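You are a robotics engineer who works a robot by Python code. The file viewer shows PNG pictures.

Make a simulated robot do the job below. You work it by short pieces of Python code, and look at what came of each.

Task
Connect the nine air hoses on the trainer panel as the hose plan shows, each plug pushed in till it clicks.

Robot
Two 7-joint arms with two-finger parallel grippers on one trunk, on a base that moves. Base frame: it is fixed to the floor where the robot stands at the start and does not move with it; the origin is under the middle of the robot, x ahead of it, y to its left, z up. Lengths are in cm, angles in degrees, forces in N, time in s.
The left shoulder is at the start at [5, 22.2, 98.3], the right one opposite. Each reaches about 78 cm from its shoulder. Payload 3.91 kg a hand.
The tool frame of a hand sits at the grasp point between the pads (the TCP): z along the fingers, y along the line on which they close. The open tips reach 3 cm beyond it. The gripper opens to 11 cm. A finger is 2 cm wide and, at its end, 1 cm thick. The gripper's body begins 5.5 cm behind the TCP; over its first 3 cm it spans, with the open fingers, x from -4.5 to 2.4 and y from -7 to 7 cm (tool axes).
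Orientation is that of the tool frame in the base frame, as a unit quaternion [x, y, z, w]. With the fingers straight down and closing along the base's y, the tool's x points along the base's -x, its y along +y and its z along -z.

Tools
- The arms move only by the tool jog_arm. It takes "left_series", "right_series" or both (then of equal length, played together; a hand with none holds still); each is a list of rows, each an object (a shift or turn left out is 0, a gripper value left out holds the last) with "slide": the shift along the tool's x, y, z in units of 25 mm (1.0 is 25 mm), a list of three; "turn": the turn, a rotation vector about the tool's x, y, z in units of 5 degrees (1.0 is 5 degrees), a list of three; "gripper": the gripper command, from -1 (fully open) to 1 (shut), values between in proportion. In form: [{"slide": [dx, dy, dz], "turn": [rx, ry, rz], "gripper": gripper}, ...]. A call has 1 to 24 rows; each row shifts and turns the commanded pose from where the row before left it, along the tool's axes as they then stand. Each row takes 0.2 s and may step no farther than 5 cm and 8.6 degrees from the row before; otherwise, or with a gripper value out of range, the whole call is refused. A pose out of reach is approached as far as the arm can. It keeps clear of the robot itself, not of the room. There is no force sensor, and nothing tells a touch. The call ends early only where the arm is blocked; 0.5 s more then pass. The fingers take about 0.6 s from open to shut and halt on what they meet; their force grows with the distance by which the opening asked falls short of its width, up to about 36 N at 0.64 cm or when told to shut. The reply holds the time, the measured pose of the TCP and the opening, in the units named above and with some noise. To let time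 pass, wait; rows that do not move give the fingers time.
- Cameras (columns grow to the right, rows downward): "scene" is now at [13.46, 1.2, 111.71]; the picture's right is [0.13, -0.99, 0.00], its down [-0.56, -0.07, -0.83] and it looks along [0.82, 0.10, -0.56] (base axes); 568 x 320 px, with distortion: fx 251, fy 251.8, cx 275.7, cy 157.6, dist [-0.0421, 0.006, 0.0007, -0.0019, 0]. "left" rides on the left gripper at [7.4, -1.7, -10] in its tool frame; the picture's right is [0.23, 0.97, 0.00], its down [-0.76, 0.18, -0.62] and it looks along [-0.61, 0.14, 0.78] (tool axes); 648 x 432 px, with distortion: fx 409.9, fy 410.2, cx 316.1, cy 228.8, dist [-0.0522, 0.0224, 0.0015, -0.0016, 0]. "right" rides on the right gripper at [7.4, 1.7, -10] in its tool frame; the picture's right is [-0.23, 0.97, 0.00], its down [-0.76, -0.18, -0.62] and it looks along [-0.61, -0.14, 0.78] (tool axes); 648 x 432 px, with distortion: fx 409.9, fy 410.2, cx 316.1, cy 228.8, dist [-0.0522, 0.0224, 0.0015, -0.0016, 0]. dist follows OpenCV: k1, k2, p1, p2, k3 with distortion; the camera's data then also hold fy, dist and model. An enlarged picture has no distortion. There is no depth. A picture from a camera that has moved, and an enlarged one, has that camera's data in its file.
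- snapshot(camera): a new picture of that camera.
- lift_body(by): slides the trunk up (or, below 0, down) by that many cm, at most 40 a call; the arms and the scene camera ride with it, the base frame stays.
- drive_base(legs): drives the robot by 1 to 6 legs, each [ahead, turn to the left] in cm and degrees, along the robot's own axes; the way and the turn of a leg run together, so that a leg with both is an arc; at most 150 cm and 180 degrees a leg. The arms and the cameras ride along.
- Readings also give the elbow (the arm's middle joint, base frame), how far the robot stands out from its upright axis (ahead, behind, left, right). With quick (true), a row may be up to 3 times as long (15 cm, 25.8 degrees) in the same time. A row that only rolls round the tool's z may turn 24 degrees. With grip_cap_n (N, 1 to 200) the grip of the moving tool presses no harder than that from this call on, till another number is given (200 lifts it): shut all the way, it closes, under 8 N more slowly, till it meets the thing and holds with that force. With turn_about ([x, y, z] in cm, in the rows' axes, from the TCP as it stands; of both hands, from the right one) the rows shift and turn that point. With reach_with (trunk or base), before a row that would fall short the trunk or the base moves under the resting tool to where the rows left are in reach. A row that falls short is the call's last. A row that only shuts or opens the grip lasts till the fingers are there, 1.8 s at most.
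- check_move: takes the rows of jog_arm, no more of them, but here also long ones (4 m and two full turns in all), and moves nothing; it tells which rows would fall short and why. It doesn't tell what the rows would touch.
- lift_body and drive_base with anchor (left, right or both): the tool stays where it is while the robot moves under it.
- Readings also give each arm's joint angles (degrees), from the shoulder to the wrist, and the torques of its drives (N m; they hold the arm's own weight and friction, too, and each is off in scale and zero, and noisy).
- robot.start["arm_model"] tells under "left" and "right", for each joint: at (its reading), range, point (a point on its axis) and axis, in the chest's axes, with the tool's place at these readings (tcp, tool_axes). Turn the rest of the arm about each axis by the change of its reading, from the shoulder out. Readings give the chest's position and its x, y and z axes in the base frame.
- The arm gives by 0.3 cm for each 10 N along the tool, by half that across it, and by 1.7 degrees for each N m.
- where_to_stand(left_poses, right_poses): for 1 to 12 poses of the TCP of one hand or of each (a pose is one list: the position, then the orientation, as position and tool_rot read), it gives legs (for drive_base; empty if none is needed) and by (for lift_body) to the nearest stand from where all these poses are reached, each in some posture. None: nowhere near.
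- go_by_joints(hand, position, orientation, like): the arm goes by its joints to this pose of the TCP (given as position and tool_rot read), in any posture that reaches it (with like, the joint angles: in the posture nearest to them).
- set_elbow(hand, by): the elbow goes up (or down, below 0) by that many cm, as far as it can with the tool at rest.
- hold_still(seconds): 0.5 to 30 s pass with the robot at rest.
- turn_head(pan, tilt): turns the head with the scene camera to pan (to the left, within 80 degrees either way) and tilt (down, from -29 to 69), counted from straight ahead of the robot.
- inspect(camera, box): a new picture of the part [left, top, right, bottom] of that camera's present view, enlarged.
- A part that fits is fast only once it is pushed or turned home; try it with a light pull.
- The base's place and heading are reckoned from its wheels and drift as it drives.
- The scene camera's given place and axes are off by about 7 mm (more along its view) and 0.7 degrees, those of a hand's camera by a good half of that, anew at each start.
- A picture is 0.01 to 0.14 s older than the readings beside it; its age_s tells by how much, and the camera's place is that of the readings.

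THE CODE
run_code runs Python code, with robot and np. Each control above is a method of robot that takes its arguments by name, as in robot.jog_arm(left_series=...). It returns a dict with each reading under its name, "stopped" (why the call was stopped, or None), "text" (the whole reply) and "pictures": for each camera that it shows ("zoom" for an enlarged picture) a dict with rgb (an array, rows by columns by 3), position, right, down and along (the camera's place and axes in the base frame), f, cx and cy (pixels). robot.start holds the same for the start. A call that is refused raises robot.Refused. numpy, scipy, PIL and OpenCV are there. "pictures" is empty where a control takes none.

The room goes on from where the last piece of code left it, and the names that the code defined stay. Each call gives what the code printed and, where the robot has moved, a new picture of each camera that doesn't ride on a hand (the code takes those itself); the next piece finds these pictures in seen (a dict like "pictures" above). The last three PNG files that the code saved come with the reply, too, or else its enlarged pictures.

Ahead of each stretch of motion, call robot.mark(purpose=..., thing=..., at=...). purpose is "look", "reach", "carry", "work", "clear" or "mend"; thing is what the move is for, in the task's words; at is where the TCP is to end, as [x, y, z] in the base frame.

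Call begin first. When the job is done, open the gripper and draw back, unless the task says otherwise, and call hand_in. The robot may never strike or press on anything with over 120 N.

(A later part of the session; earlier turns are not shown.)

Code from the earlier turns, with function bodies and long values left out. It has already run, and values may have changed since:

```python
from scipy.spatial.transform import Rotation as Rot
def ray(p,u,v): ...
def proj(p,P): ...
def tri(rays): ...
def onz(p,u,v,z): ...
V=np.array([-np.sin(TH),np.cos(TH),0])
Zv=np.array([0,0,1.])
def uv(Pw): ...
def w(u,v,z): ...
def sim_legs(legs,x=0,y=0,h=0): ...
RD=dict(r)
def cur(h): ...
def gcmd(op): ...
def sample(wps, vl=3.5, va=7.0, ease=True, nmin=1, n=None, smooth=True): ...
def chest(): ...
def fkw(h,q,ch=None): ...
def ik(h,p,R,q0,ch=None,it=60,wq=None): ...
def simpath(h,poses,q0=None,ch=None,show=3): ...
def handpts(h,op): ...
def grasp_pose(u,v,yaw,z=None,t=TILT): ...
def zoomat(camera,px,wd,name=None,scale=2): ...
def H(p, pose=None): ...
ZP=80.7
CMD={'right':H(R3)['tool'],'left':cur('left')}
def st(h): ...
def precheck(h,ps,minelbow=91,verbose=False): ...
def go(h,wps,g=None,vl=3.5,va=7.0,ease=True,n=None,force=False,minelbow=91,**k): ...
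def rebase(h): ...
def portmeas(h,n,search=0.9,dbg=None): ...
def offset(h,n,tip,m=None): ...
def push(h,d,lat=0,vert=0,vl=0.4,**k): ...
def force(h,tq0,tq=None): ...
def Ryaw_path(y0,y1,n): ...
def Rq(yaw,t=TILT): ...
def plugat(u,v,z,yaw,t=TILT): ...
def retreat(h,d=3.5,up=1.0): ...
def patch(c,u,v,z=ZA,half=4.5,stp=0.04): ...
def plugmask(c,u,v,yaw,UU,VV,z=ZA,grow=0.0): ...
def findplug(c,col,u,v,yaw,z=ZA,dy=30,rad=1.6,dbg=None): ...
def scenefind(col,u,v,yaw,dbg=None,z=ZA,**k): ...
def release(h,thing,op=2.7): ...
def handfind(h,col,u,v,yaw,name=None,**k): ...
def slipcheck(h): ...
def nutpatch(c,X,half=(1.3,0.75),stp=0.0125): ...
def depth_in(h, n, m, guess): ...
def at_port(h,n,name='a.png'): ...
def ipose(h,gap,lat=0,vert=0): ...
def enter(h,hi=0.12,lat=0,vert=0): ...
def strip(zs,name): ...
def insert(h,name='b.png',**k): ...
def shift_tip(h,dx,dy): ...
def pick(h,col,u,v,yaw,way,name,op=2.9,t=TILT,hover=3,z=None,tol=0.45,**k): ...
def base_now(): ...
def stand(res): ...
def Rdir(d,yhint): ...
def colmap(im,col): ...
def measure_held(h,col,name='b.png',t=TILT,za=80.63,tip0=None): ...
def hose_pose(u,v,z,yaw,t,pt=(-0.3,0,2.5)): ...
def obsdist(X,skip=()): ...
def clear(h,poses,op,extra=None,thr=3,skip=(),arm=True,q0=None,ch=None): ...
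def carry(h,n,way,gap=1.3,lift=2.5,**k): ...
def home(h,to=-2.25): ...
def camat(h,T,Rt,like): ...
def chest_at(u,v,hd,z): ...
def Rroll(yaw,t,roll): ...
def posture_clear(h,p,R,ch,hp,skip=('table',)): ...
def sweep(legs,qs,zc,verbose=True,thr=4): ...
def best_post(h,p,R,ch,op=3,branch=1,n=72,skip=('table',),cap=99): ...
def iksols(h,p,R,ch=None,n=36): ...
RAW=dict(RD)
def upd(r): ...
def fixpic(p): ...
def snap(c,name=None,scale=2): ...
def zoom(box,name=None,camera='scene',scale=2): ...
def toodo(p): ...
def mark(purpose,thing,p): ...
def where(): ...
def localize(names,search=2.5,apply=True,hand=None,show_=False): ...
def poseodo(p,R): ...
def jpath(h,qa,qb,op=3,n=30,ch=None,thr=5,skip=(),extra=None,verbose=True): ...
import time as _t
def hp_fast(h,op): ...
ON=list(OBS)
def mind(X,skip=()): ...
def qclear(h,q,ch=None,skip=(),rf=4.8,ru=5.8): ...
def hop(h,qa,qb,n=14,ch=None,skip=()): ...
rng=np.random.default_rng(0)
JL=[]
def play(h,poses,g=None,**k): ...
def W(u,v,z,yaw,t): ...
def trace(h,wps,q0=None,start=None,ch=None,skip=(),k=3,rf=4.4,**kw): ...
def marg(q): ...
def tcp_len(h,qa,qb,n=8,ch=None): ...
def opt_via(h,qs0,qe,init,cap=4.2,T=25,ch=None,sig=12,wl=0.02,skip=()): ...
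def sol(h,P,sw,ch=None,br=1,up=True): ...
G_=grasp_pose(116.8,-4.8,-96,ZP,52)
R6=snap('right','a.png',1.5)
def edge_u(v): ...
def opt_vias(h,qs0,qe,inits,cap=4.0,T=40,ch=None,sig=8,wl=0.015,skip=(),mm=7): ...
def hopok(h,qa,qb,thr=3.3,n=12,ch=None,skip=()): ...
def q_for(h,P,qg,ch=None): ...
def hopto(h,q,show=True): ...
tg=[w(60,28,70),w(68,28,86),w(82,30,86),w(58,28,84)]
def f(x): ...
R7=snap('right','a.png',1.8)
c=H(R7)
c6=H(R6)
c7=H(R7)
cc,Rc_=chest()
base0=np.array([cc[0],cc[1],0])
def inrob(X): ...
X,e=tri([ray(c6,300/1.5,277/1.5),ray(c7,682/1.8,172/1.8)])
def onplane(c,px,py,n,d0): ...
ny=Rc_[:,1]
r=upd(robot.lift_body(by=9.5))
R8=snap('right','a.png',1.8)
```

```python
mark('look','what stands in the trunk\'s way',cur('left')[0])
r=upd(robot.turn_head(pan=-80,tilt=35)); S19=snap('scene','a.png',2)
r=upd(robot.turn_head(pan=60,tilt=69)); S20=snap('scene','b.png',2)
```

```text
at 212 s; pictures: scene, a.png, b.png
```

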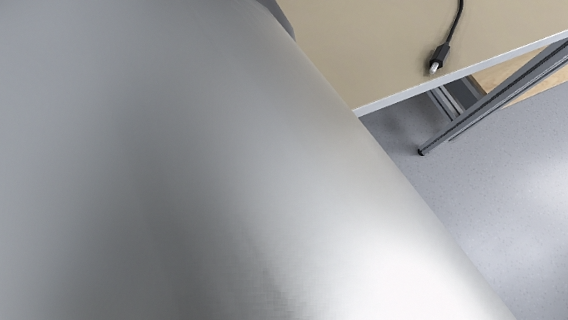

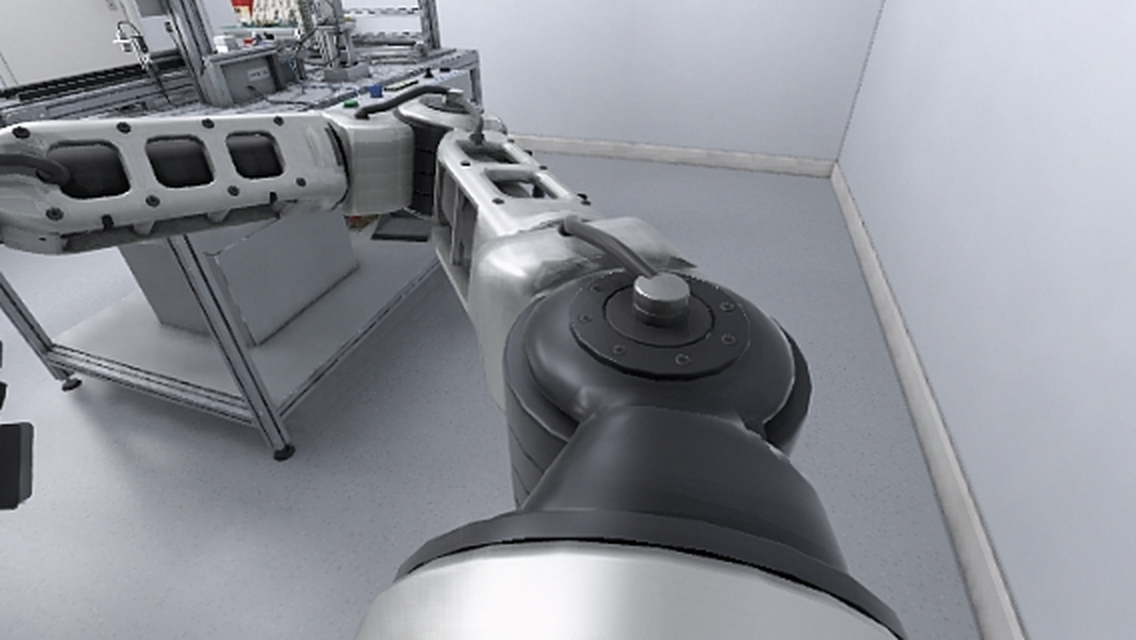

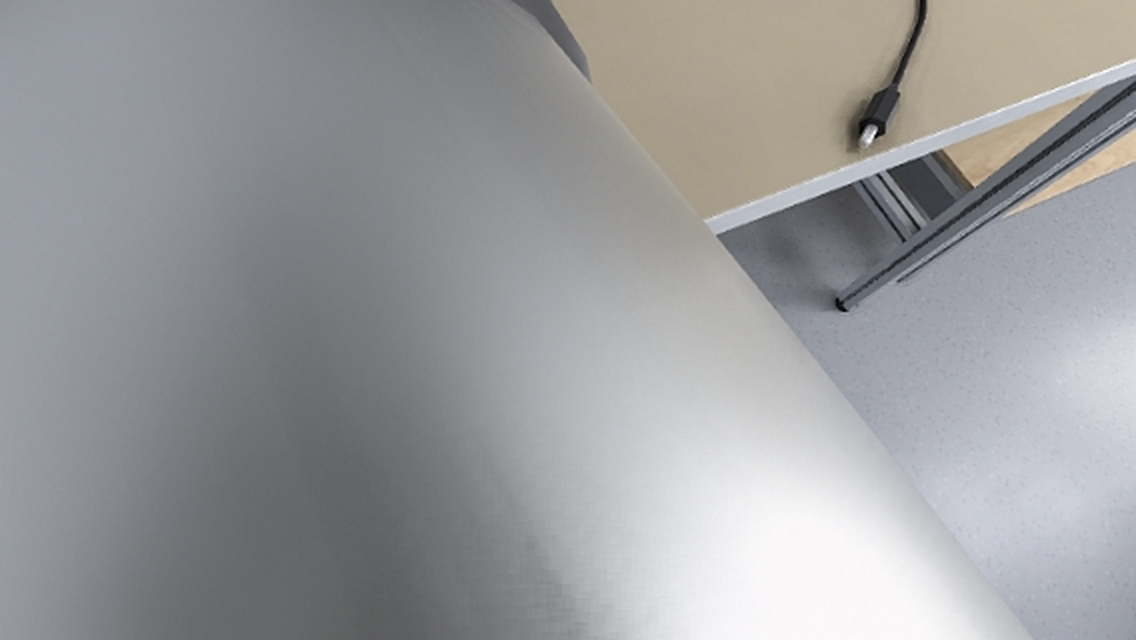

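```python
c8=H(R8); cc,Rc_=chest(); d0=ny@base0
for nm,px in [('collar centre',(205,490)),('neck centre',(135,515)),('cone',(60,520))]: print(nm,inrob(onplane(c8,*px,ny,d0)))
for nm,px in [('strut low',(128,440)),('strut mid',(60,420)),('strut high',(0,402)),('yellow',(80,455))]:
    print(nm,[inrob(onplane(c8,*px,ny,d0+y)).tolist() for y in (4,6,8,10,12,14)])
for nm,px in [('right strut low',(205,572)),('right strut',(175,585))]:
    print(nm,[inrob(onplane(c8,*px,ny,d0+y)).tolist() for y in (-3,-4,-6,-8)])
print('edge in robot frame',[inrob(w(edge_u(v)+0.2,v,80)).tolist() for v in (15,25,35,45,55)])
print(RAW['trunk travel left (down, up)'])
for hh in('left','right'): print(robot.check_move(**{hh+'_series':[dict(slide=[0,0,0.01])]})['text'])
```

```text
collar centre [ 4.  -0.  80.1]
neck centre [ 4.  -0.  83.6]
cone [ 6.4 -0.  87.1]
strut low [[4.1, 4.0, 82.2], [0.0, 6.0, 80.9], [-4.0, 8.0, 79.5], [-8.0, 10.0, 78.2], [-12.0, 12.0, 76.8], [-16.0, 14.0, 75.4]]
strut mid [[7.8, 4.0, 85.6], [4.2, 6.0, 84.6], [0.6, 8.0, 83.6], [-3.0, 10.0, 82.6], [-6.6, 12.0, 81.7], [-10.2, 14.0, 80.7]]
strut high [[10.5, 4.0, 88.0], [7.2, 6.0, 87.2], [3.8, 8.0, 86.5], [0.5, 10.0, 85.7], [-2.8, 12.0, 85.0], [-6.1, 14.0, 84.2]]
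yellow [[3.9, 4.0, 84.5], [-0.1, 6.0, 83.4], [-4.1, 8.0, 82.3], [-8.1, 10.0, 81.1], [-12.2, 12.0, 80.0], [-16.2, 14.0, 78.9]]
right strut low [[0.1, -3.0, 80.7], [3.7, -4.0, 81.9], [10.7, -6.0, 84.3], [17.8, -8.0, 86.8]]
right strut [[0.1, -3.0, 82.3], [3.7, -4.0, 83.4], [10.8, -6.0, 85.6], [17.8, -8.0, 87.7]]
edge in robot frame [[19.0, 13.6, 80.0], [9.1, 15.1, 80.0], [-0.8, 16.7, 80.0], [-10.7, 18.2, 80.0], [-20.6, 19.7, 80.0]]
[-17.8, 30.4]
every row is in reach
every row is in reach
at 212 s; pictures: scene
```

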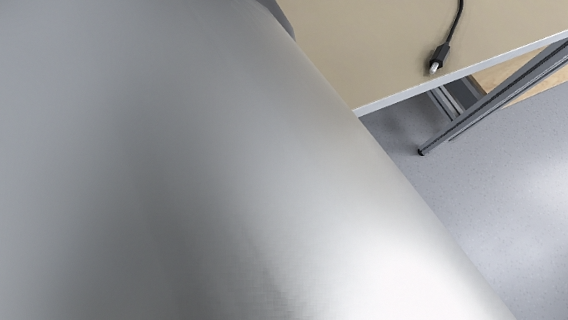

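```python
mark('mend','raise the trunk clear of the parts on the table',cur('left')[0]+4*Zv)
r=upd(robot.lift_body(by=4)); print(r['stopped']); print(r['text'])
```

```text
the arm was blocked (the scanner: something stands in the trunk's way); the commanded pose is now the measured one
clock: 212.6
left_position: [78.37, 12.58, 96.98]
left_tool_rot: [0.811, -0.327, 0.186, 0.448]
left_opening: 3.03
left_joint angles: [100.7, 94.5, -67.1, 132.3, -91.0, 61.8, 71.8]
left_joint torques: [4.19, -0.97, 4.02, -1.52, -0.39, -0.78, -0.13]
left_elbow: [87.06, 53.17, 94.36]
right_position: [35.54, 5.26, 85.52]
right_tool_rot: [0.915, -0.175, 0.256, -0.256]
right_opening: 2.91
right_joint angles: [90.8, 61.7, -78.9, 120.2, -52.1, 70.9, 6.1]
right_joint torques: [11.56, 0.46, 4.09, -1.38, 0.83, -0.63, 0.01]
right_elbow: [-2.13, 6.17, 94.42]
trunk travel left (down, up): [-17.8, 30.4]
robot x, y, heading: [36.52, 40.82, -72.2]
stands out: [44.5, 29.3, 58.4, 53.9]
chest position: [36.4, 40.9, 93.71]
chest axes: [[0.3102, -0.9507, 0.0], [0.9507, 0.3102, 0.0], [0.0, 0.0, 1.0]]
head pan, tilt: [59.9, 68.8]
stopped: the arm was blocked (the scanner: something stands in the trunk's way); the commanded pose is now the measured one
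at 213 s; pictures: scene
```

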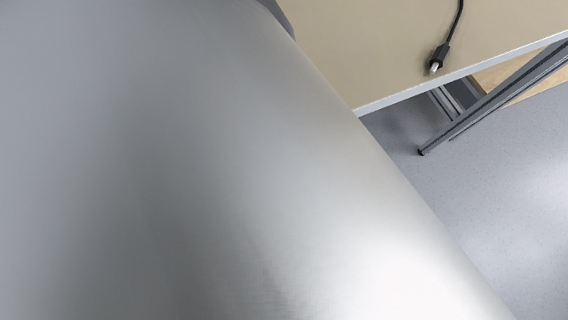

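```python
qs={hh:np.array(RD[hh+'_joint angles']) for hh in('left','right')}
for legs in ([[1,-20],[6,0],[1,14]],[[1,-24],[5,0],[1,18]],[[0,-24],[5.5,0],[0,18]]):
    x,y,hh=sim_legs(legs,*base_now()); b=uv([x,y,0]); print(legs,'dist %.1f'%(edge_u(b[1])-b[0]),sweep(legs,qs,93.7,thr=4))
hp=handpts('left',2.9)
def foremin(P,chz,sws=range(60,131,10)):
    out=[]
    for s in iksols('left',*P,chz,36):
        if s[0] in sws and s[1][5]>0:
            pts=fkw('left',s[1],chz)[2]; f=np.linspace(0,1,40)[:,None]; out.append((round(obsdist(pts[3]+f*(pts[5]-pts[3]))['panel']-4.2,1),int(s[0]),s[1].round()))
    return max(out,key=lambda a:a[0]) if out else None
for vb in (28,31,34,37):
  for hd in (-90,-85):
    chz=chest_at(edge_u(vb)-17.3,vb,hd,101); print(vb,hd,foremin(G_,chz),foremin(grasp_pose(117.1,-4.1,-96,ZP,53),chz)[0])
```

```text
end [42.43 24.57] -90.21735090555008
[[1, -20], [6, 0], [1, 14]] dist 17.5 {('left', 'upper', 'baseplate'): (2.4, [44.0, 32.0], -89), ('left', 'fore', 'valves'): (3.3, [42.0, 25.0], -97), ('left', 'fore', 'airunit'): (3.1, [42.0, 25.0], -97), ('left', 'upper', 'valves'): (2.3, [42.0, 25.0], -97), ('left', 'upper', 'airunit'): (2.1, [42.0, 25.0], -97), ('left', 'upper', 'stopper'): (3.9, [43.0, 26.0], -104)}
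end [42.27 25.65] -90.21735090555121
[[1, -24], [5, 0], [1, 18]] dist 17.7 {('left', 'upper', 'baseplate'): (2.4, [44.0, 32.0], -90), ('left', 'fore', 'airunit'): (3.7, [44.0, 32.0], -102), ('left', 'upper', 'valves'): (2.7, [42.0, 26.0], -102), ('left', 'upper', 'airunit'): (2.7, [44.0, 32.0], -102), ('left', 'fore', 'valves'): (3.7, [42.0, 26.0], -102)}
end [42.38 27.15] -90.21735090555121
[[0, -24], [5.5, 0], [0, 18]] dist 17.6 {('left', 'upper', 'baseplate'): (2.4, [44.0, 32.0], -90), ('left', 'upper', 'valves'): (2.8, [42.0, 27.0], -102), ('left', 'upper', 'airunit'): (2.7, [42.0, 27.0], -102), ('left', 'fore', 'valves'): (3.8, [42.0, 27.0], -102), ('left', 'fore', 'airunit'): (3.7, [42.0, 27.0], -102)}
28 -90 (0.3, 90, array([-63.,  76.,  61.,  48., -43.,  63., -76.])) 1.0
28 -85 (0.6, 90, array([-38.,  82.,  36.,  48., -43.,  61., -74.])) 1.3
31 -90 (0.6, 90, array([-50.,  80.,  48.,  45., -43.,  61., -75.])) 1.2
31 -85 (0.8, 90, array([ -1.,  84.,  -2.,  44., -43.,  60., -73.])) 1.5
34 -90 (0.7, 90, array([-21.,  83.,  19.,  41., -43.,  61., -74.])) 1.4
34 -85 (0.9, 90, array([ 41.,  82., -43.,  38., -43.,  60., -73.])) 1.6
37 -90 (0.6, 80, array([ 22.,  80., -15.,  34., -53.,  63., -72.])) 1.4
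37 -85 (0.6, 80, array([ 54.,  75., -47.,  31., -53.,  63., -72.])) 1.4
at 213 s; pictures: none, as the robot has not moved
```

```python
legs=[[0,-23],[5,0],[0,17]]
mark('mend','free the trunk from under the table frame',cur('left')[0]+w(-4,-4,7.5))
r=upd(robot.drive_base(legs=legs)); print(r['stopped']); where()
if not r['stopped']:
    r=upd(robot.lift_body(by=7.5)); print(r['stopped']); where()
x,y,hh=base_now(); b=uv([x,y,0]); print('dist %.1f'%(edge_u(b[1])-b[0]))
R9=snap('right','a.png',1.8)
```

```text
None
base [42.38 27.6 ] heading -90.1 chest z 93.7 [44.5, 29.3, 58.4, 53.9]
None
base [42.39 27.61] heading -90.1 chest z 101.1 [44.5, 29.3, 58.4, 53.9]
dist 17.6
at 217 s; pictures: scene, a.png
```

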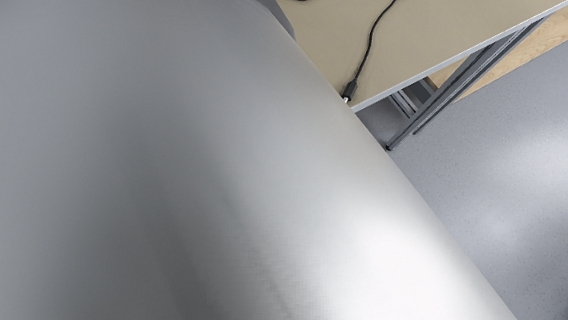

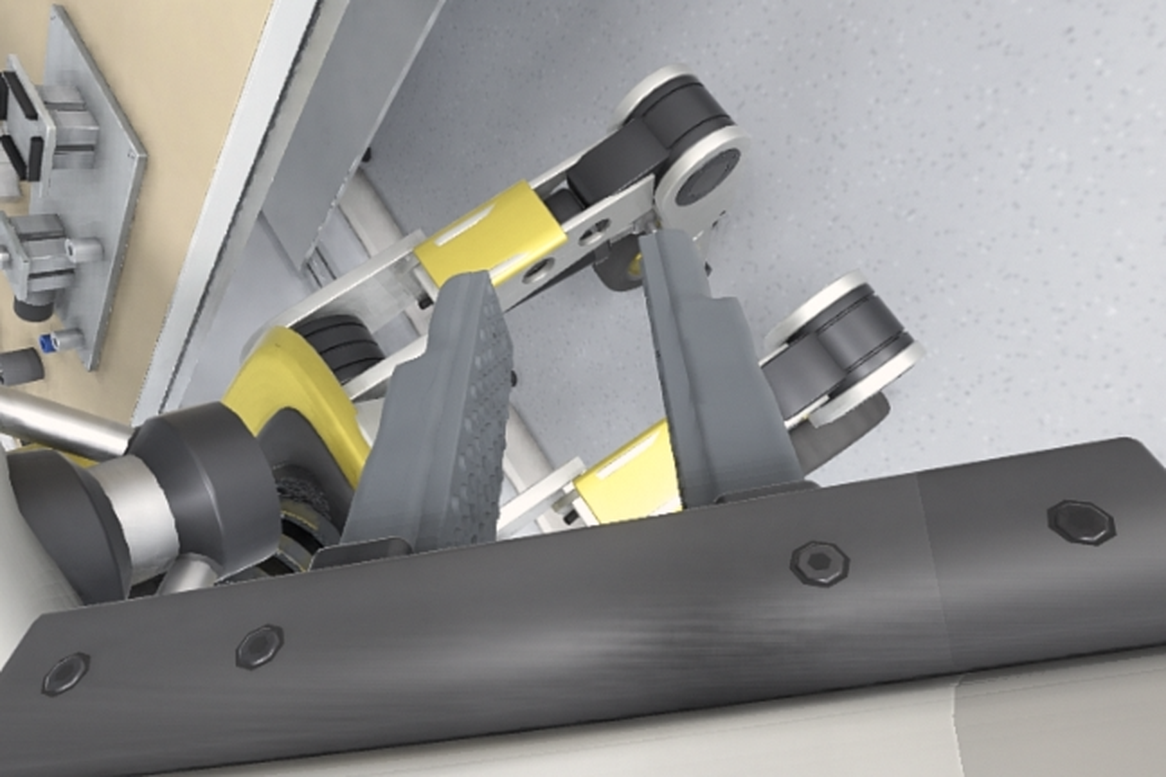

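```python
r=upd(robot.turn_head(pan=72,tilt=15))
p=localize(['air','stop_b','press_b','v2b','v3k'],apply=True)
rebase('left'); rebase('right')
def hold_pose(pt,yaw,t,roll,loc=(-0.3,0,2.6)):
    R=Rroll(yaw,t,roll); return (pt-R@np.array(loc),R)
hpl=handpts('left',2.4); hpl={k:X[::2] for k,X in hpl.items()}
def gscore(P,chz):
    d={}
    for n,X in hpl.items():
        m=mind(X@P[1].T+P[0])
        for k in ('wall','panel','cup','footL','table'):
            if not(n=='finger' and k=='table'): d[(n,k)]=m[ON.index(k)]+(0.7 if k in('footL','table') else 0)
    fm=foremin(P,chz,sws=(90,)); d[('fore','panel')]=-9 if fm is None else fm[0]
    k=min(d,key=d.get); return d[k],k,d[('fore','panel')],fm
b=uv(chest()[0]); print(b)
for nm,chz in [('here',chest()),('back',chest_at(b[0]+0.3,33.5,-89,101.1))]:
    for pn,pt in [('body',w(116.7,-5.0,80.6)),('tip',w(117.15,-4.1,80.6))]:
        res=[]
        for yaw in (-93,-96,-99,-102):
            for t in (50,54,58):
                for roll in (-10,0,10):
                    s=gscore(hold_pose(pt,yaw,t,roll),chz); res.append((round(s[0],1),s[1],s[2],yaw,t,roll))
        res.sort(key=lambda a:-a[0]); print(nm,pn,res[:3])
snap('scene','a.png',2);
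```

```text
air [0.   0.05 0.15] r 0.385 rms 0.004 n 90
stop_b [ 0.   -0.25  0.22] r 0.386 rms 0.004 n 90
press_b [-0.    1.2  -1.99] r 0.428 rms 0.024 n 71
v2b [0.   0.03 0.14] r 0.388 rms 0.004 n 90
v3k [0.   0.08 0.13] r 0.382 rms 0.003 n 90
fix uv [-0.14  0.16] turn -0.03 dz -0.07 rms 1.21 sd [0.17 0.23 0.21 0.06]
base [42.25 27.78] heading -90.1 chest z 101.1 [44.5, 29.3, 58.4, 53.9]
[ 42.47  27.74 101.08]
here body [(0.8, ('fore', 'panel'), 0.8, -93, 58, 0), (0.7, ('fore', 'panel'), 0.7, -96, 58, 0), (0.7, ('fore', 'panel'), 0.7, -96, 58, 10)]
here tip [(np.float64(0.6), ('finger', 'footL'), 0.9, -93, 54, 0), (np.float64(0.6), ('finger', 'footL'), 1.4, -93, 58, 0), (np.float64(0.6), ('finger', 'footL'), 0.8, -96, 54, 0)]
back body [(np.float64(0.9), ('finger', 'footL'), 1.3, -93, 58, 0), (np.float64(0.8), ('finger', 'footL'), 1.2, -96, 58, 0), (0.7, ('fore', 'panel'), 0.7, -93, 54, 0)]
back tip [(0.7, ('fore', 'panel'), 0.7, -93, 50, 0), (np.float64(0.6), ('finger', 'footL'), 1.4, -93, 54, 0), (np.float64(0.6), ('finger', 'footL'), 2.0, -93, 58, 0)]
at 219 s; pictures: scene, a.png
```

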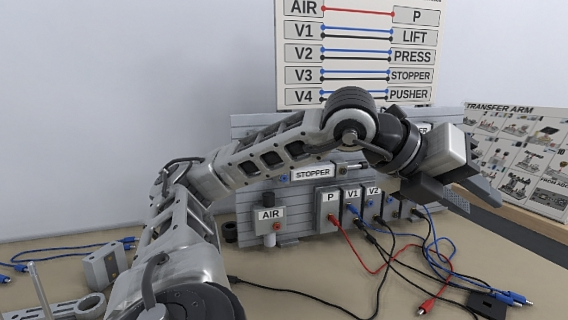

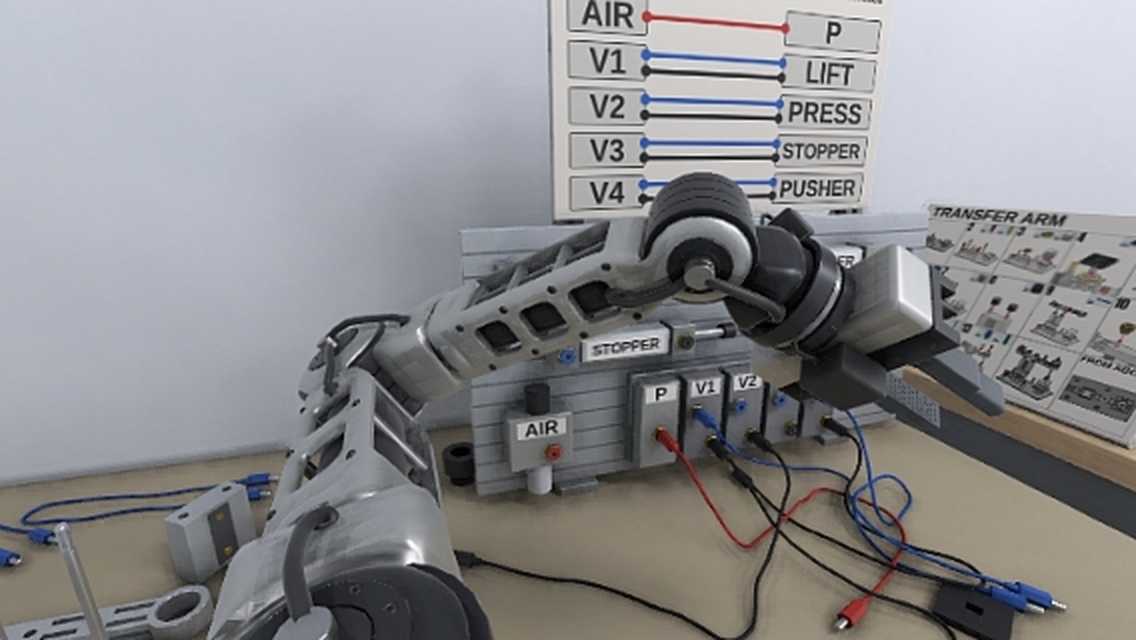

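```python
legs=[[-6,1]]; x,y,hh=sim_legs(legs,*base_now()); bb=uv([x,y,0]); CH2=chest_at(bb[0],bb[1],hh-12.5,101.1); print(bb,hh-12.5)
qn=np.array(RD['left_joint angles']); st0=fkw('left',qn,CH2)[:2]
def pathcost(h,start,q0,wps,chz,cap=3.5,skip=(),mm=8,rf=4.4,verbose=False,ncap=None,extra=None):
    ps=sample([start]+wps,vl=4.2,va=8,ease=False); q=np.array(q0,float); c=0.08*len(ps); worst=99
    for i,(p,R) in enumerate(ps):
        q,e=ik(h,p,R,q,chz,it=12); d=qclear(h,q,chz,skip,rf=rf)[0]; worst=min(worst,d)
        c+=max(0,cap-d)**2+3*e*(e>0.05)+0.05*max(0,mm-marg(q))**2
        if extra: c+=extra(i,q,p,R)
        if c>300: break
    return c,q
def opt_path(h,start,q0,wps,chz,nfree,T=40,sp=2.5,sa=8,endcost=None,**k):
    wps=list(wps)
    def ev(ws):
        c,q=pathcost(h,start,q0,ws,chz,**k); return c+(endcost(q) if endcost else 0)
    cb=ev(wps); t0=_t.time(); n=0
    while _t.time()-t0<T:
        f=1-0.8*(_t.time()-t0)/T; i=rng.integers(nfree); ws=list(wps); n+=1
        ws[i]=(wps[i][0]+rng.normal(size=3)*sp*f*(rng.random()<0.7),Rot.from_rotvec(np.radians(rng.normal(size=3)*sa*f*(rng.random()<0.7))).as_matrix()@wps[i][1])
        c=ev(ws)
        if c<cb: cb,wps=c,ws
    print('evals',n,'cost %.2f'%cb); return wps
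GT=hold_pose(w(117.0,-4.4,80.6),-94,56,0)
PRE=W(116.6,9,95,-93,54)
init=[fkw('left',np.array(q,float),CH2)[:2] for q in ([112,88,-56,125,-100,95,55],[120,88,-40,88,-100,100,15],[118,88,-42,55,-90,100,-25])]
WIN=opt_path('left',st0,qn,init+[PRE],CH2,3,T=70,cap=3.5)
qe,_=trace('left',WIN,q0=qn,start=st0,ch=CH2,k=2)
trace('left',[(GT[0]+w(0,3,4),GT[1]),GT],q0=qe,start=PRE,ch=CH2,k=2,rf=4.2,vl=2.5);
```

```text
[42.21 33.78  0.  ] -89.14840750374074
evals 516 cost 2.89
1 [ 78. -10. 107.] [101.  83. -64. 115. -91.  74.  72.] e 0.0 m 28 E [ 94.  24. 103.] 9.1 ('fore', 'press')
3 [ 82. -15. 110.] [106.  70. -64.  92. -93.  90.  72.] e 0.0 m 25 E [ 92.  18. 105.] 6.2 ('upper', 'press')
5 [ 86. -17. 114.] [114.  57. -66.  68. -98. 103.  70.] e 0.0 m 11 E [ 89.  14. 109.] 6.8 ('upper', 'press')
7 [ 88. -16. 118.] [ 121.   54.  -68.   64. -106.  105.   67.] e 0.0 m 10 E [ 88.  14. 112.] 7.3 ('hand', 'plan')
9 [ 90. -12. 124.] [ 129.   57.  -69.   70. -114.  106.   63.] e 0.0 m 9 E [ 89.  16. 113.] 7.8 ('hand', 'plan')
11 [ 92.  -7. 130.] [ 137.   60.  -69.   76. -121.  107.   56.] e 0.0 m 8 E [ 89.  19. 114.] 8.5 ('hand', 'plan')
13 [ 94.  -1. 135.] [ 144.   64.  -68.   82. -127.  105.   48.] e 0.0 m 9 E [ 91.  21. 113.] 8.5 ('hand', 'plan')
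15 [ 97.   4. 137.] [ 147.   71.  -67.   90. -131.   99.   40.] e 0.0 m 16 E [ 92.  24. 111.] 6.0 ('hand', 'plan')
17 [100.   8. 135.] [ 150.   80.  -63.   91. -123.   94.   25.] e 0.0 m 20 E [ 94.  27. 108.] 3.5 ('hand', 'plan')
19 [105.  12. 131.] [ 151.   91.  -61.   88. -112.   90.    5.] e 0.0 m 19 E [ 94.  30. 102.] 4.4 ('hand', 'plan')
21 [110.  15. 125.] [ 151.  100.  -61.   81. -100.   87.  -17.] e 0.0 m 19 E [94. 32. 98.] 6.0 ('upper', 'rod2')
23 [113.  15. 119.] [150. 105. -64.  74. -94.  89. -31.] e 0.0 m 19 E [94. 33. 97.] 4.8 ('upper', 'rod2')
25 [115.  14. 113.] [148. 107. -67.  68. -92.  93. -39.] e 0.0 m 21 E [93. 34. 96.] 4.1 ('hand', 'panel')
27 [116.  13. 106.] [145. 109. -73.  63. -91.  95. -46.] e 0.0 m 20 E [93. 34. 95.] 3.6 ('upper', 'rod2')
29 [117.  11.  99.] [144. 110. -85.  59. -88.  92. -53.] e 0.0 m 22 E [93. 35. 95.] 3.1 ('hand', 'panel')
31 [117.   9.  95.] [143. 110. -93.  57. -86.  89. -55.] e 0.0 m 25 E [93. 34. 94.] 2.7 ('hand', 'panel')
worst (np.float64(2.7), ('hand', 'panel'), 30) maxerr 0.02 n 32
1 [117.   6.  93.] [ 146.  109. -102.   55.  -82.   83.  -57.] e 0.0 m 24 E [93. 34. 94.] 2.5 ('hand', 'wall')
3 [117.   3.  89.] [ 149.  108. -115.   51.  -75.   76.  -61.] e 0.0 m 20 E [93. 33. 94.] 2.1 ('hand', 'wall')
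5 [117.   0.  86.] [ 156.  106. -132.   46.  -67.   69.  -67.] e 0.0 m 13 E [94. 31. 95.] 1.8 ('hand', 'wall')
7 [117.  -2.  83.] [ 168.  106. -147.   44.  -64.   64.  -69.] e 0.5 m 0 E [93. 29. 94.] 0.5 ('hand', 'footL')
8 [117.  -2.  82.] [ 170.  108. -147.   44.  -68.   64.  -69.] e 0.7 m 0 E [93. 29. 93.] 0.1 ('hand', 'table')
worst (np.float64(0.1), ('hand', 'table'), 8) maxerr 0.70 n 9
at 219 s; pictures: none, as the robot has not moved
```

```python
def FK(q,chz=None,h='left'): return fkw(h,np.array(q,float),chz)[:2]
PRE=W(116.8,3,92,-93,56)
print(q_for('left',PRE,[110,88,-90,50,-60,75,-60],CH2), q_for('left',GT,[100,84,-100,42,-45,60,-72],CH2))
init=[FK(q,CH2) for q in ([110,89,-57,118,-98,88,55],[120,89,-47,88,-100,98,18],[118,89,-48,58,-92,100,-22])]+[W(116.6,7,105,-90,64)]
for a in init: print(uv(a[0]).round(),uv(a[1][:,2]).round(2))
prev=[None]
def ex(i,q,p,R):
    c=0.02*max(0,q[1]-96)**2+0.01*max(0,q[0]-135)**2
    return c
def endc(q):
    o=simpath('left',sample([PRE,GT],vl=3,ease=False),q,CH2,show=0); q2=o[-1][0]; pts=o[-1][2]; f=np.linspace(0,1,40)[:,None]
    return -10*(obsdist(pts[3]+f*(pts[5]-pts[3]))['panel']-4.2)+0.05*max(0,10-marg(q2))**2
WIN=opt_path('left',st0,qn,init+[PRE],CH2,4,T=90,cap=3.3,extra=ex,endcost=endc,sp=2,sa=6)
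qe,_=trace('left',WIN,q0=qn,start=st0,ch=CH2,k=2)
trace('left',[GT],q0=qe,start=PRE,ch=CH2,k=2,rf=4.2,vl=2.5,skip=('table',));
```

```text
(array([108.33, 104.3 , -94.9 ,  53.33, -53.46,  66.84, -62.53]), np.float64(0.01840389067777116)) (array([  85.32,   89.84, -111.66,   38.51,   -9.37,   55.76,  -86.81]), np.float64(0.0008828104010092421))
[ 84.  -4. 114.] [ 0.11 -0.85 -0.52]
[100.   3. 123.] [ 0.17 -0.89 -0.42]
[110.   4. 116.] [-0.06 -0.87 -0.49]
[117.   7. 105.] [ 0.   -0.9  -0.44]
evals 696 cost 28.81
1 [ 78.  -5. 107.] [103.  91. -61. 123. -88.  78.  60.] e 0.0 m 20 E [ 94.  28. 102.] 10.2 ('upper', 'rod2')
3 [ 84.  -4. 111.] [107.  88. -57. 114. -89.  92.  47.] e 0.0 m 23 E [ 94.  27. 103.] 10.5 ('hand', 'press')
5 [ 90.  -1. 114.] [111.  93. -54. 108. -88.  94.  33.] e 0.0 m 21 E [ 94.  30. 102.] 7.4 ('hand', 'press')
7 [ 95.   3. 118.] [115.  96. -49.  99. -88.  96.  18.] e 0.0 m 18 E [ 94.  32. 102.] 5.8 ('hand', 'plan')
9 [100.   6. 120.] [117.  98. -48.  90. -88.  94.   3.] e 0.0 m 20 E [ 94.  33. 101.] 2.7 ('hand', 'plan')
11 [108.   6. 118.] [118.  89. -43.  65. -96. 103. -24.] e 0.0 m 11 E [ 94.  29. 103.] -0.6 ('hand', 'plan')
13 [114.   5. 115.] [ 134.   75.  -42.   32. -122.  110.  -57.] e 0.0 m 5 E [ 93.  24. 108.] 2.6 ('hand', 'panel')
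15 [115.   7. 109.] [ 122.   83.  -41.   34. -111.  110.  -57.] e 0.0 m 5 E [ 94.  26. 105.] 2.3 ('hand', 'panel')
17 [116.   7. 102.] [100.  99. -59.  45. -73.  92. -54.] e 0.0 m 22 E [ 94.  33. 102.] 2.6 ('hand', 'wall')
19 [116.   5.  96.] [101. 105. -81.  53. -57.  74. -60.] e 0.0 m 40 E [ 94.  35. 100.] 2.5 ('hand', 'wall')
21 [117.   3.  92.] [102. 104. -92.  53. -50.  66. -64.] e 0.0 m 42 E [ 94.  35. 100.] 2.4 ('hand', 'wall')
worst (np.float64(-0.6), ('hand', 'plan'), 11) maxerr 0.01 n 22
1 [117.   1.  89.] [ 104.  101. -102.   50.  -42.   61.  -69.] e 0.0 m 45 E [ 94.  33. 100.] 2.2 ('hand', 'wall')
3 [117.  -1.  85.] [ 105.   95. -118.   44.  -26.   57.  -79.] e 0.0 m 29 E [ 94.  30. 100.] 1.3 ('hand', 'footL')
5 [117.  -2.  82.] [ 101.   90. -128.   39.   -9.   56.  -87.] e 0.0 m 19 E [ 94.  28. 100.] 0.4 ('hand', 'footL')
worst (np.float64(0.4), ('hand', 'footL'), 5) maxerr 0.01 n 6
at 219 s; pictures: none, as the robot has not moved
```

```python
legs=[[-9,2]]; x,y,hh=sim_legs(legs,*base_now()); bb=uv([x,y,0]); CH2=chest_at(bb[0],bb[1],hh-12.5,101.1); print(bb,hh-12.5,edge_u(bb[1])-bb[0]); st0=FK(qn,CH2)
print(foremin(GT,CH2), np.linalg.norm(GT[0]-19*GT[1][:,2]-fkw('left',qn,CH2)[2][1]))
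init=[FK(q,CH2) for q in ([114,90,-53,120,-98,92,55],[127,90,-40,90,-100,100,18],[126,90,-41,58,-96,103,-20])]+[W(116.4,10,106,-90,62)]
for a in init: print(uv(a[0]).round(),uv(a[1][:,2]).round(2))
def ex(i,q,p,R): return 0.01*max(0,q[1]-99)**2+0.01*max(0,q[0]-140)**2
WIN=opt_path('left',st0,qn,init+[PRE],CH2,4,T=100,cap=3.6,extra=ex,endcost=endc,sp=1.8,sa=5)
qe,_=trace('left',WIN,q0=qn,start=st0,ch=CH2,k=2)
trace('left',[GT],q0=qe,start=PRE,ch=CH2,k=2,rf=4.2,vl=2.5,skip=('table',)); print(endc(qe))
```

```text
[42.11 36.77  0.  ] -88.14840750374051 18.350071929467845
(0.9, 80, array([ 34.,  78., -27.,  30., -48.,  62., -77.])) 57.66091996208713
[ 85.   3. 117.] [ 0.17 -0.88 -0.45]
[100.  14. 128.] [ 0.2  -0.95 -0.22]
[111.  14. 120.] [-0.   -0.94 -0.33]
[116.  10. 106.] [ 0.   -0.88 -0.47]
evals 521 cost -0.82
1 [ 78.  -2. 109.] [103.  94. -62. 128. -94.  69.  65.] e 0.0 m 15 E [ 94.  34. 102.] 5.3 ('upper', 'rod2')
3 [ 83.  -1. 114.] [107.  94. -57. 124. -99.  76.  55.] e 0.0 m 19 E [ 94.  34. 102.] 5.2 ('upper', 'rod2')
5 [ 88.   1. 118.] [ 110.   95.  -53.  120. -104.   79.   45.] e 0.0 m 23 E [ 94.  35. 102.] 4.8 ('upper', 'rod2')
7 [ 92.   5. 123.] [114.  95. -48. 110. -98.  80.  37.] e 0.0 m 33 E [ 94.  35. 102.] 4.4 ('upper', 'rod2')
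9 [ 95.   9. 128.] [119.  94. -42. 100. -94.  84.  31.] e 0.0 m 31 E [ 94.  35. 102.] 4.8 ('upper', 'rod2')
11 [100.  13. 129.] [122.  94. -38.  89. -91.  89.  22.] e 0.0 m 26 E [ 94.  35. 102.] 4.5 ('upper', 'rod2')
13 [106.  18. 126.] [126.  91. -32.  73. -96. 105.   4.] e 0.0 m 10 E [ 94.  34. 103.] 5.8 ('upper', 'rod2')
15 [111.  21. 122.] [ 170.   87.  -67.   56. -107.  115.  -16.] e 0.2 m 0 E [ 94.  34. 104.] 6.8 ('upper', 'rod2')
17 [115.  20. 118.] [ 170.   86.  -68.   44. -114.  115.  -33.] e 0.3 m 0 E [ 94.  34. 105.] 5.3 ('hand', 'wall')
19 [116.  14. 114.] [ 158.   90.  -76.   45. -101.  104.  -40.] e 0.0 m 11 E [ 94.  33. 103.] 3.7 ('hand', 'wall')
21 [117.   9. 109.] [148.  93. -86.  47. -89.  92. -47.] e 0.0 m 21 E [ 94.  33. 102.] 2.6 ('hand', 'panel')
23 [117.   6. 103.] [142.  96. -96.  49. -79.  82. -50.] e 0.0 m 27 E [ 94.  34. 100.] 2.8 ('hand', 'wall')
25 [117.   4.  96.] [ 138.   99. -109.   50.  -68.   73.  -56.] e 0.0 m 32 E [94. 35. 99.] 2.5 ('hand', 'wall')
27 [117.   3.  92.] [ 136.   99. -117.   49.  -61.   68.  -60.] e 0.0 m 30 E [94. 35. 98.] 2.4 ('hand', 'wall')
worst (np.float64(2.4), ('hand', 'wall'), 27) maxerr 1.03 n 28
1 [117.   1.  89.] [ 136.   96. -130.   45.  -47.   62.  -67.] e 0.0 m 16 E [94. 34. 99.] 2.2 ('hand', 'wall')
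3 [117.  -1.  85.] [ 119.   85. -146.   37.   -8.   56.  -84.] e 0.0 m 1 E [ 94.  30. 101.] 1.3 ('hand', 'footL')
5 [117.  -2.  82.] [ 100.   79. -145.   29.   12.   58.  -91.] e 0.0 m 2 E [ 94.  26. 101.] 0.4 ('hand', 'footL')
worst (np.float64(0.4), ('hand', 'footL'), 5) maxerr 0.02 n 6
-1.5222229783092742
at 219 s; pictures: none, as the robot has not moved
```

```python
legs=[[-8,2]]; x,y,hh=sim_legs(legs,*base_now()); bb=uv([x,y,0]); CH2=chest_at(bb[0],bb[1],hh-12.5,101.1); st0=FK(qn,CH2)
HPF={h_:np.vstack([X[::4] if len(X)>150 else X[::1] for X in handpts(h_,3).values()]) for h_ in('left','right')}; print(len(HPF['left']))
def pathcost(h,start,q0,wps,chz,cap=3.5,skip=(),mm=12,rf=4.4,extra=None):
    ps=sample([start]+wps,vl=3.5,va=7,ease=False); q=np.array(q0,float); P=np.array([start[0]]+[a[0] for a in ps])
    c=0.05*len(ps)+0.02*np.linalg.norm(np.diff(P,axis=0),axis=1).sum()
    for i,(p,R) in enumerate(ps):
        q,e=ik(h,p,R,q,chz,it=8); d=qclear(h,q,chz,skip,rf=rf)[0]
        c+=max(0,cap-d)**2+3*e*(e>0.05)+0.05*max(0,mm-marg(q))**2
        if extra: c+=extra(i,q,p,R)
        if c>300: break
    return c,q
init=[FK(q,CH2) for q in ([108,95,-58,122,-95,75,50],[120,95,-46,98,-115,85,15],[122,94,-45,66,-110,92,-15])]+[W(116.4,8,109,-88,68)]
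for a in init: print(uv(a[0]).round(),uv(a[1][:,2]).round(2))
def ex(i,q,p,R): return 0.01*max(0,q[1]-100)**2+0.004*max(0,q[0]-125)**2
WIN=opt_path('left',st0,qn,init+[PRE],CH2,4,T=110,cap=3.4,extra=ex,endcost=endc,sp=1.8,sa=5)
qe,_=trace('left',WIN,q0=qn,start=st0,ch=CH2,k=2)
trace('left',[GT],q0=qe,start=PRE,ch=CH2,k=2,rf=4.2,vl=2.5,skip=('table',)); print(endc(qe))
```

```text
465
[ 84.  -1. 114.] [ 0.03 -0.91 -0.42]
[104.  10. 127.] [ 0.5  -0.86 -0.13]
[116.  13. 119.] [ 0.36 -0.85 -0.39]
[116.   8. 109.] [ 0.03 -0.93 -0.37]
evals 591 cost -1.72
1 [ 78.  -2. 109.] [103.  97. -62. 132. -96.  63.  75.] e 0.0 m 11 E [ 94.  35. 102.] 4.8 ('upper', 'rod2')
3 [ 82.  -1. 114.] [ 106.  100.  -59.  132. -103.   64.   78.] e 0.0 m 12 E [ 94.  36. 101.] 3.1 ('upper', 'rod2')
5 [ 86.   1. 118.] [ 108.   97.  -52.  126. -107.   78.   68.] e 0.0 m 17 E [ 94.  35. 102.] 4.8 ('upper', 'rod2')
7 [ 90.   4. 122.] [ 111.   93.  -46.  121. -113.   90.   55.] e 0.0 m 23 E [ 94.  33. 102.] 6.4 ('upper', 'rod2')
9 [ 95.   8. 125.] [ 113.   92.  -43.  116. -123.   95.   41.] e 0.0 m 20 E [ 94.  33. 103.] 6.9 ('upper', 'rod2')
11 [100.  10. 127.] [ 113.   95.  -43.  114. -131.   90.   29.] e 0.0 m 24 E [ 94.  34. 102.] 5.2 ('upper', 'rod2')
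13 [106.  13. 127.] [ 114.   99.  -41.  101. -122.   85.   11.] e 0.0 m 30 E [ 94.  36. 101.] 3.3 ('upper', 'rod2')
15 [114.  15. 124.] [ 115.   95.  -35.   77. -113.   89.  -14.] e 0.0 m 25 E [ 94.  35. 102.] 4.9 ('upper', 'rod2')
17 [117.  16. 120.] [ 123.   84.  -26.   54. -126.  103.  -37.] e 0.0 m 11 E [ 94.  30. 105.] 4.9 ('hand', 'wall')
19 [117.  12. 115.] [ 110.   90.  -30.   48. -102.   98.  -42.] e 0.0 m 16 E [ 94.  32. 103.] 3.6 ('hand', 'wall')
21 [116.   8. 109.] [100.  94. -45.  43. -77.  91. -52.] e 0.0 m 24 E [ 94.  33. 102.] 2.7 ('hand', 'wall')
23 [116.   6. 102.] [ 95. 100. -65.  49. -60.  77. -55.] e 0.0 m 37 E [ 94.  36. 102.] 2.7 ('hand', 'panel')
25 [117.   4.  96.] [ 93. 100. -79.  51. -50.  67. -61.] e 0.0 m 46 E [ 94.  36. 101.] 2.6 ('hand', 'wall')
27 [117.   3.  92.] [ 92.  99. -87.  51. -44.  63. -65.] e 0.0 m 47 E [ 94.  35. 101.] 2.4 ('hand', 'wall')
worst (np.float64(2.4), ('hand', 'wall'), 27) maxerr 0.01 n 28
1 [117.   1.  89.] [ 91.  96. -95.  47. -35.  59. -71.] e 0.0 m 44 E [ 94.  34. 101.] 2.2 ('hand', 'wall')
3 [117.  -1.  85.] [  87.   89. -105.   39.  -19.   56.  -81.] e 0.0 m 37 E [ 94.  30. 100.] 1.4 ('hand', 'footL')
5 [117.  -2.  82.] [  81.   84. -108.   33.   -8.   57.  -86.] e 0.0 m 30 E [ 94.  27. 100.] 0.2 ('hand', 'footL')
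worst (np.float64(0.2), ('hand', 'footL'), 5) maxerr 0.00 n 6
-8.261188146230456
at 219 s; pictures: none, as the robot has not moved
```

```python
mark('reach','black hose behind the panel',GT[0])
r=upd(robot.drive_base(legs=legs)); print(r['stopped']); where()
if not r['stopped']:
    p=localize(['air','stop_b','v2b','v3k'],apply=True); rebase('left'); rebase('right')
    qe,_=trace('left',WIN[:3],k=3)
```

```text
None
base [42.53 35.81] heading -88.0 chest z 101.2 [44.5, 29.3, 58.4, 53.9]
air [-0.    0.17  0.01] r 0.386 rms 0.004 n 90
stop_b [ 0.   -0.17  0.14] r 0.390 rms 0.005 n 90
v2b [0.   0.02 0.02] r 0.388 rms 0.004 n 90
v3k [0.   0.03 0.01] r 0.385 rms 0.004 n 90
fix uv [0.23 0.05] turn -0.14 dz -0.11 rms 1.19 sd [0.2  0.21 0.2  0.06]
base [42.76 35.87] heading -88.2 chest z 101.2 [44.5, 29.3, 58.4, 53.9]
2 [ 80.  -2. 111.] [ 104.   98.  -61.  132. -100.   64.   77.] e 0.0 m 11 E [ 95.  35. 102.] 4.3 ('upper', 'rod2')
5 [ 86.   1. 118.] [ 108.   96.  -52.  127. -107.   78.   69.] e 0.0 m 16 E [ 95.  34. 102.] 5.0 ('upper', 'rod2')
8 [ 92.   6. 124.] [ 112.   92.  -44.  119. -118.   94.   49.] e 0.0 m 21 E [ 95.  32. 103.] 7.0 ('upper', 'rod2')
11 [100.  10. 127.] [ 113.   95.  -43.  114. -131.   92.   30.] e 0.0 m 23 E [ 95.  34. 102.] 5.5 ('upper', 'rod2')
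14 [108.  13. 126.] [ 115.   98.  -40.   95. -116.   87.    4.] e 0.0 m 27 E [ 94.  36. 101.] 3.7 ('upper', 'rod2')
17 [116.  15. 121.] [ 118.   89.  -29.   62. -117.  100.  -29.] e 0.0 m 15 E [ 95.  32. 103.] 6.4 ('hand', 'wall')
18 [117.  16. 120.] [ 122.   86.  -27.   56. -123.  103.  -34.] e 0.0 m 12 E [ 95.  31. 104.] 5.0 ('hand', 'wall')
worst (np.float64(3.4), ('upper', 'rod2'), 3) maxerr 0.01 n 19
at 220 s; pictures: scene, 784_zoom.png, 786_zoom.png, 788_zoom.png
```

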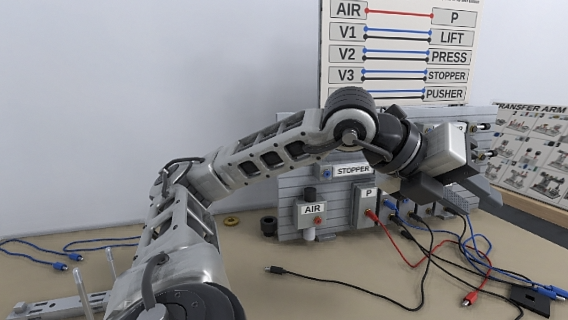

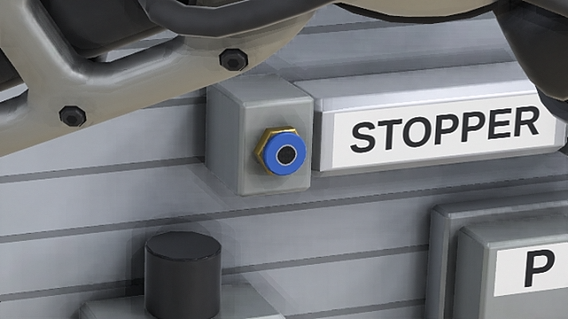

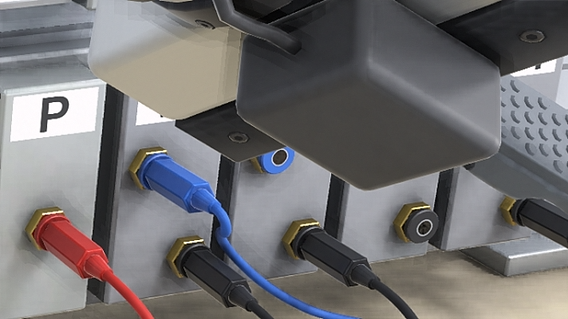

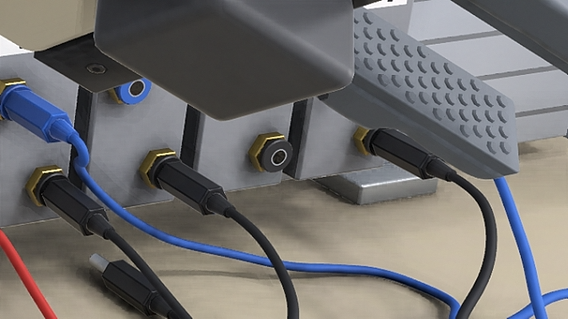

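```python
for dz in (-2,2):
    trace('left',WIN[:3],k=0,ch=(chest()[0]+dz*Zv,chest()[1]),q0=ik('left',*CMD['left'],RD['left_joint angles'],(chest()[0]+dz*Zv,chest()[1]))[0])
def cmpq():
    j=JL[-1]; print('sim',simpath(j['h'],j['poses'],j['q0'],j['ch'],show=0)[-1][0].round(),'real',j['q1'].round(),'chest z %.1f'%chest()[0][2])
go('left',WIN[:3],g=gcmd(2.6)); st('left'); cmpq()
L5=snap('left','a.png',1.8); snap('scene','b.png',2);
```

```text
worst (np.float64(4.2), ('upper', 'rod2'), 3) maxerr 0.01 n 19
worst (np.float64(2.1), ('upper', 'rod2'), 14) maxerr 0.02 n 19
left cmd [117.38  15.69 119.97] dev [-0.15  0.13 -0.16] [-0.01  0.27 -0.07] op 2.65 q [ 117.   87.  -24.   56. -122.  102.  -34.] tq [0.5, -6.45, -0.95, 3.72, 0.33, -0.88, -0.06] t 224.5
sim [ 122.   86.  -27.   56. -123.  103.  -34.] real [ 117.   87.  -24.   56. -122.  102.  -34.] chest z 101.4
at 224 s; pictures: scene, a.png, b.png
```

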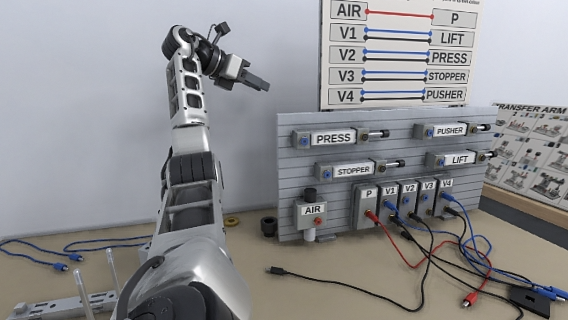

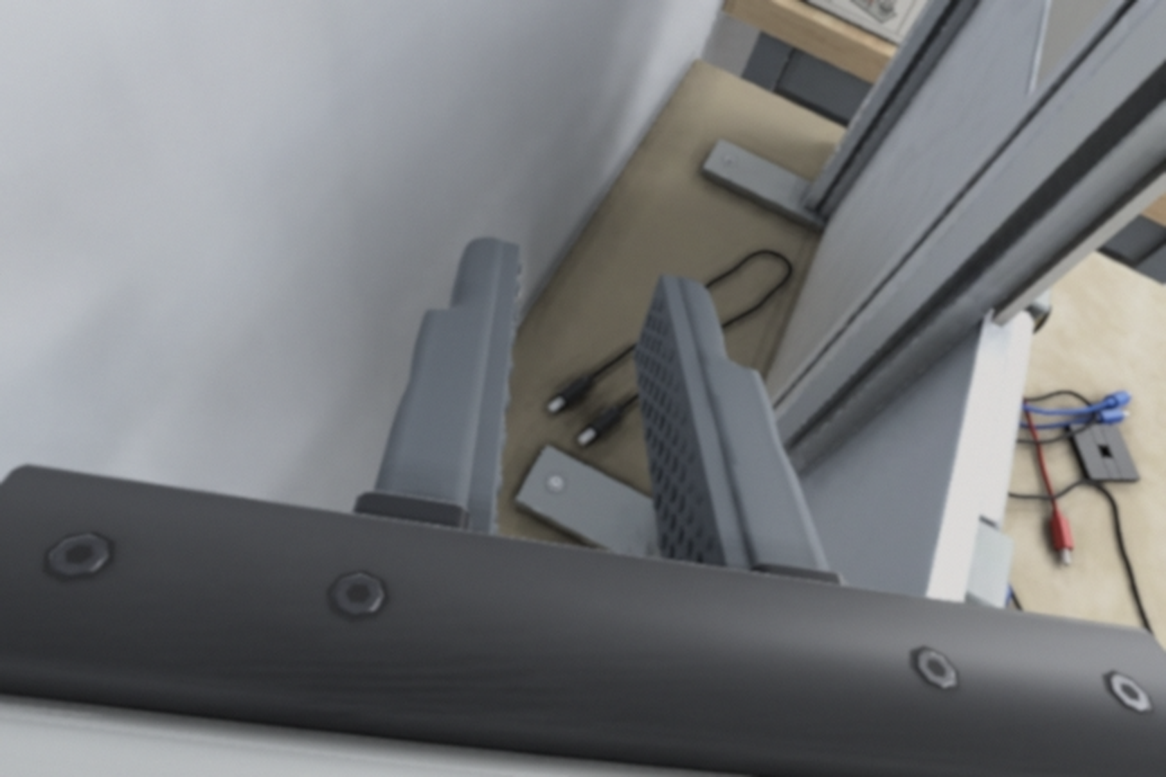

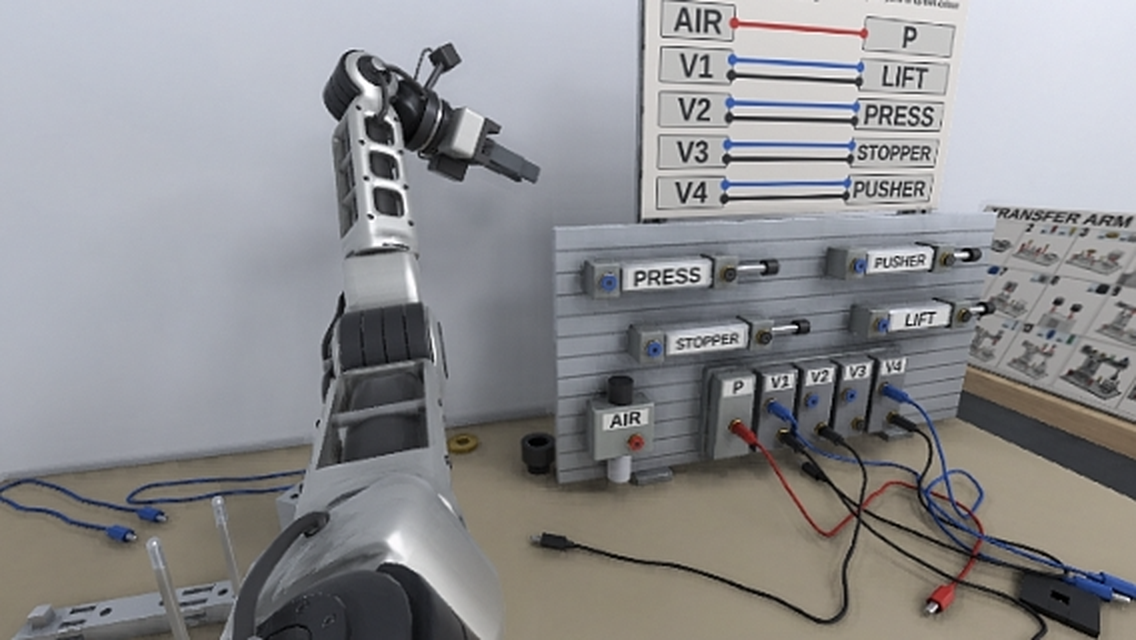

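```python
c5=H(L5); print('cam',uv(c5['position']))
def pz(c,px,py,z,s=1.8): return uv(onz(c,px/s,py/s,z)).round(1)
zR=H(zoomat('left',(430,105),140,'a.png',1.8)); zP=H(zoomat('left',(340,240),140,'b.png',1.8))
for nm,px,z in [('table back edge',(697,62),80),('table back edge',(530,305),80),('table back edge',(575,238),80),('footL corner',(548,446),81.3),('footL corner',(515,497),81.3),('footR corner',(720,141),81.3),('footR corner',(701,168),81.3),('postR base back',(802,203),81.3),('postR base front',(828,220),81.3),('panel top back',(984,320),113),('panel top back',(927,595),113),('panel top front',(1033,318),113)]:
    print(nm,pz(c5,*px,z))
# vertical edges of the near post: intersect with planes v=const
def pv(c,px,py,v,s=1.8):
    o,d=ray(c,px/s,py/s); return uv(o+d*((v-V@o)/(V@d))).round(1)
for nm,pts_ in [('e1',[(770,400),(1030,92)]),('e2',[(776,420),(1166,25)]),('e3',[(790,455),(1166,85)]),('e4 (at panel)',[(803,474),(975,325)])]:
    print(nm,[[pv(c5,*p_,v).tolist() for p_ in pts_] for v in (0,3)])
```

```text
cam [116.71  22.3  130.58]
table back edge [124.6 -53.3  80. ]
table back edge [126.6 -13.5  80. ]
table back edge [126.2 -22.3  80. ]
footL corner [119.8  -1.7  81.3]
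footL corner [120.2   3.   81.3]
footR corner [118.4 -40.9  81.3]
footR corner [118.9 -36.1  81.3]
postR base back [108.4 -37.6  81.3]
postR base front [105.5 -36.9  81.3]
panel top back [106.6   2.4 113. ]
panel top back [106.9  12.8 113. ]
panel top front [104.9   1.2 113. ]
e1 [[[109.7, 0.0, 100.5], [109.8, 0.0, 119.1]], [[110.7, 3.0, 104.6], [110.7, 3.0, 120.7]]]
e2 [[[108.8, 0.0, 99.2], [108.2, 0.0, 121.9]], [[109.9, 3.0, 103.4], [109.4, 3.0, 123.1]]]
e3 [[[106.9, 0.0, 96.8], [107.1, 0.0, 120.7]], [[108.2, 3.0, 101.3], [108.4, 3.0, 122.0]]]
e4 (at panel) [[[105.5, 0.0, 95.6], [105.5, 0.0, 110.5]], [[107.0, 3.0, 100.3], [107.0, 3.0, 113.2]]]
at 224 s; pictures: a.png, b.png
```

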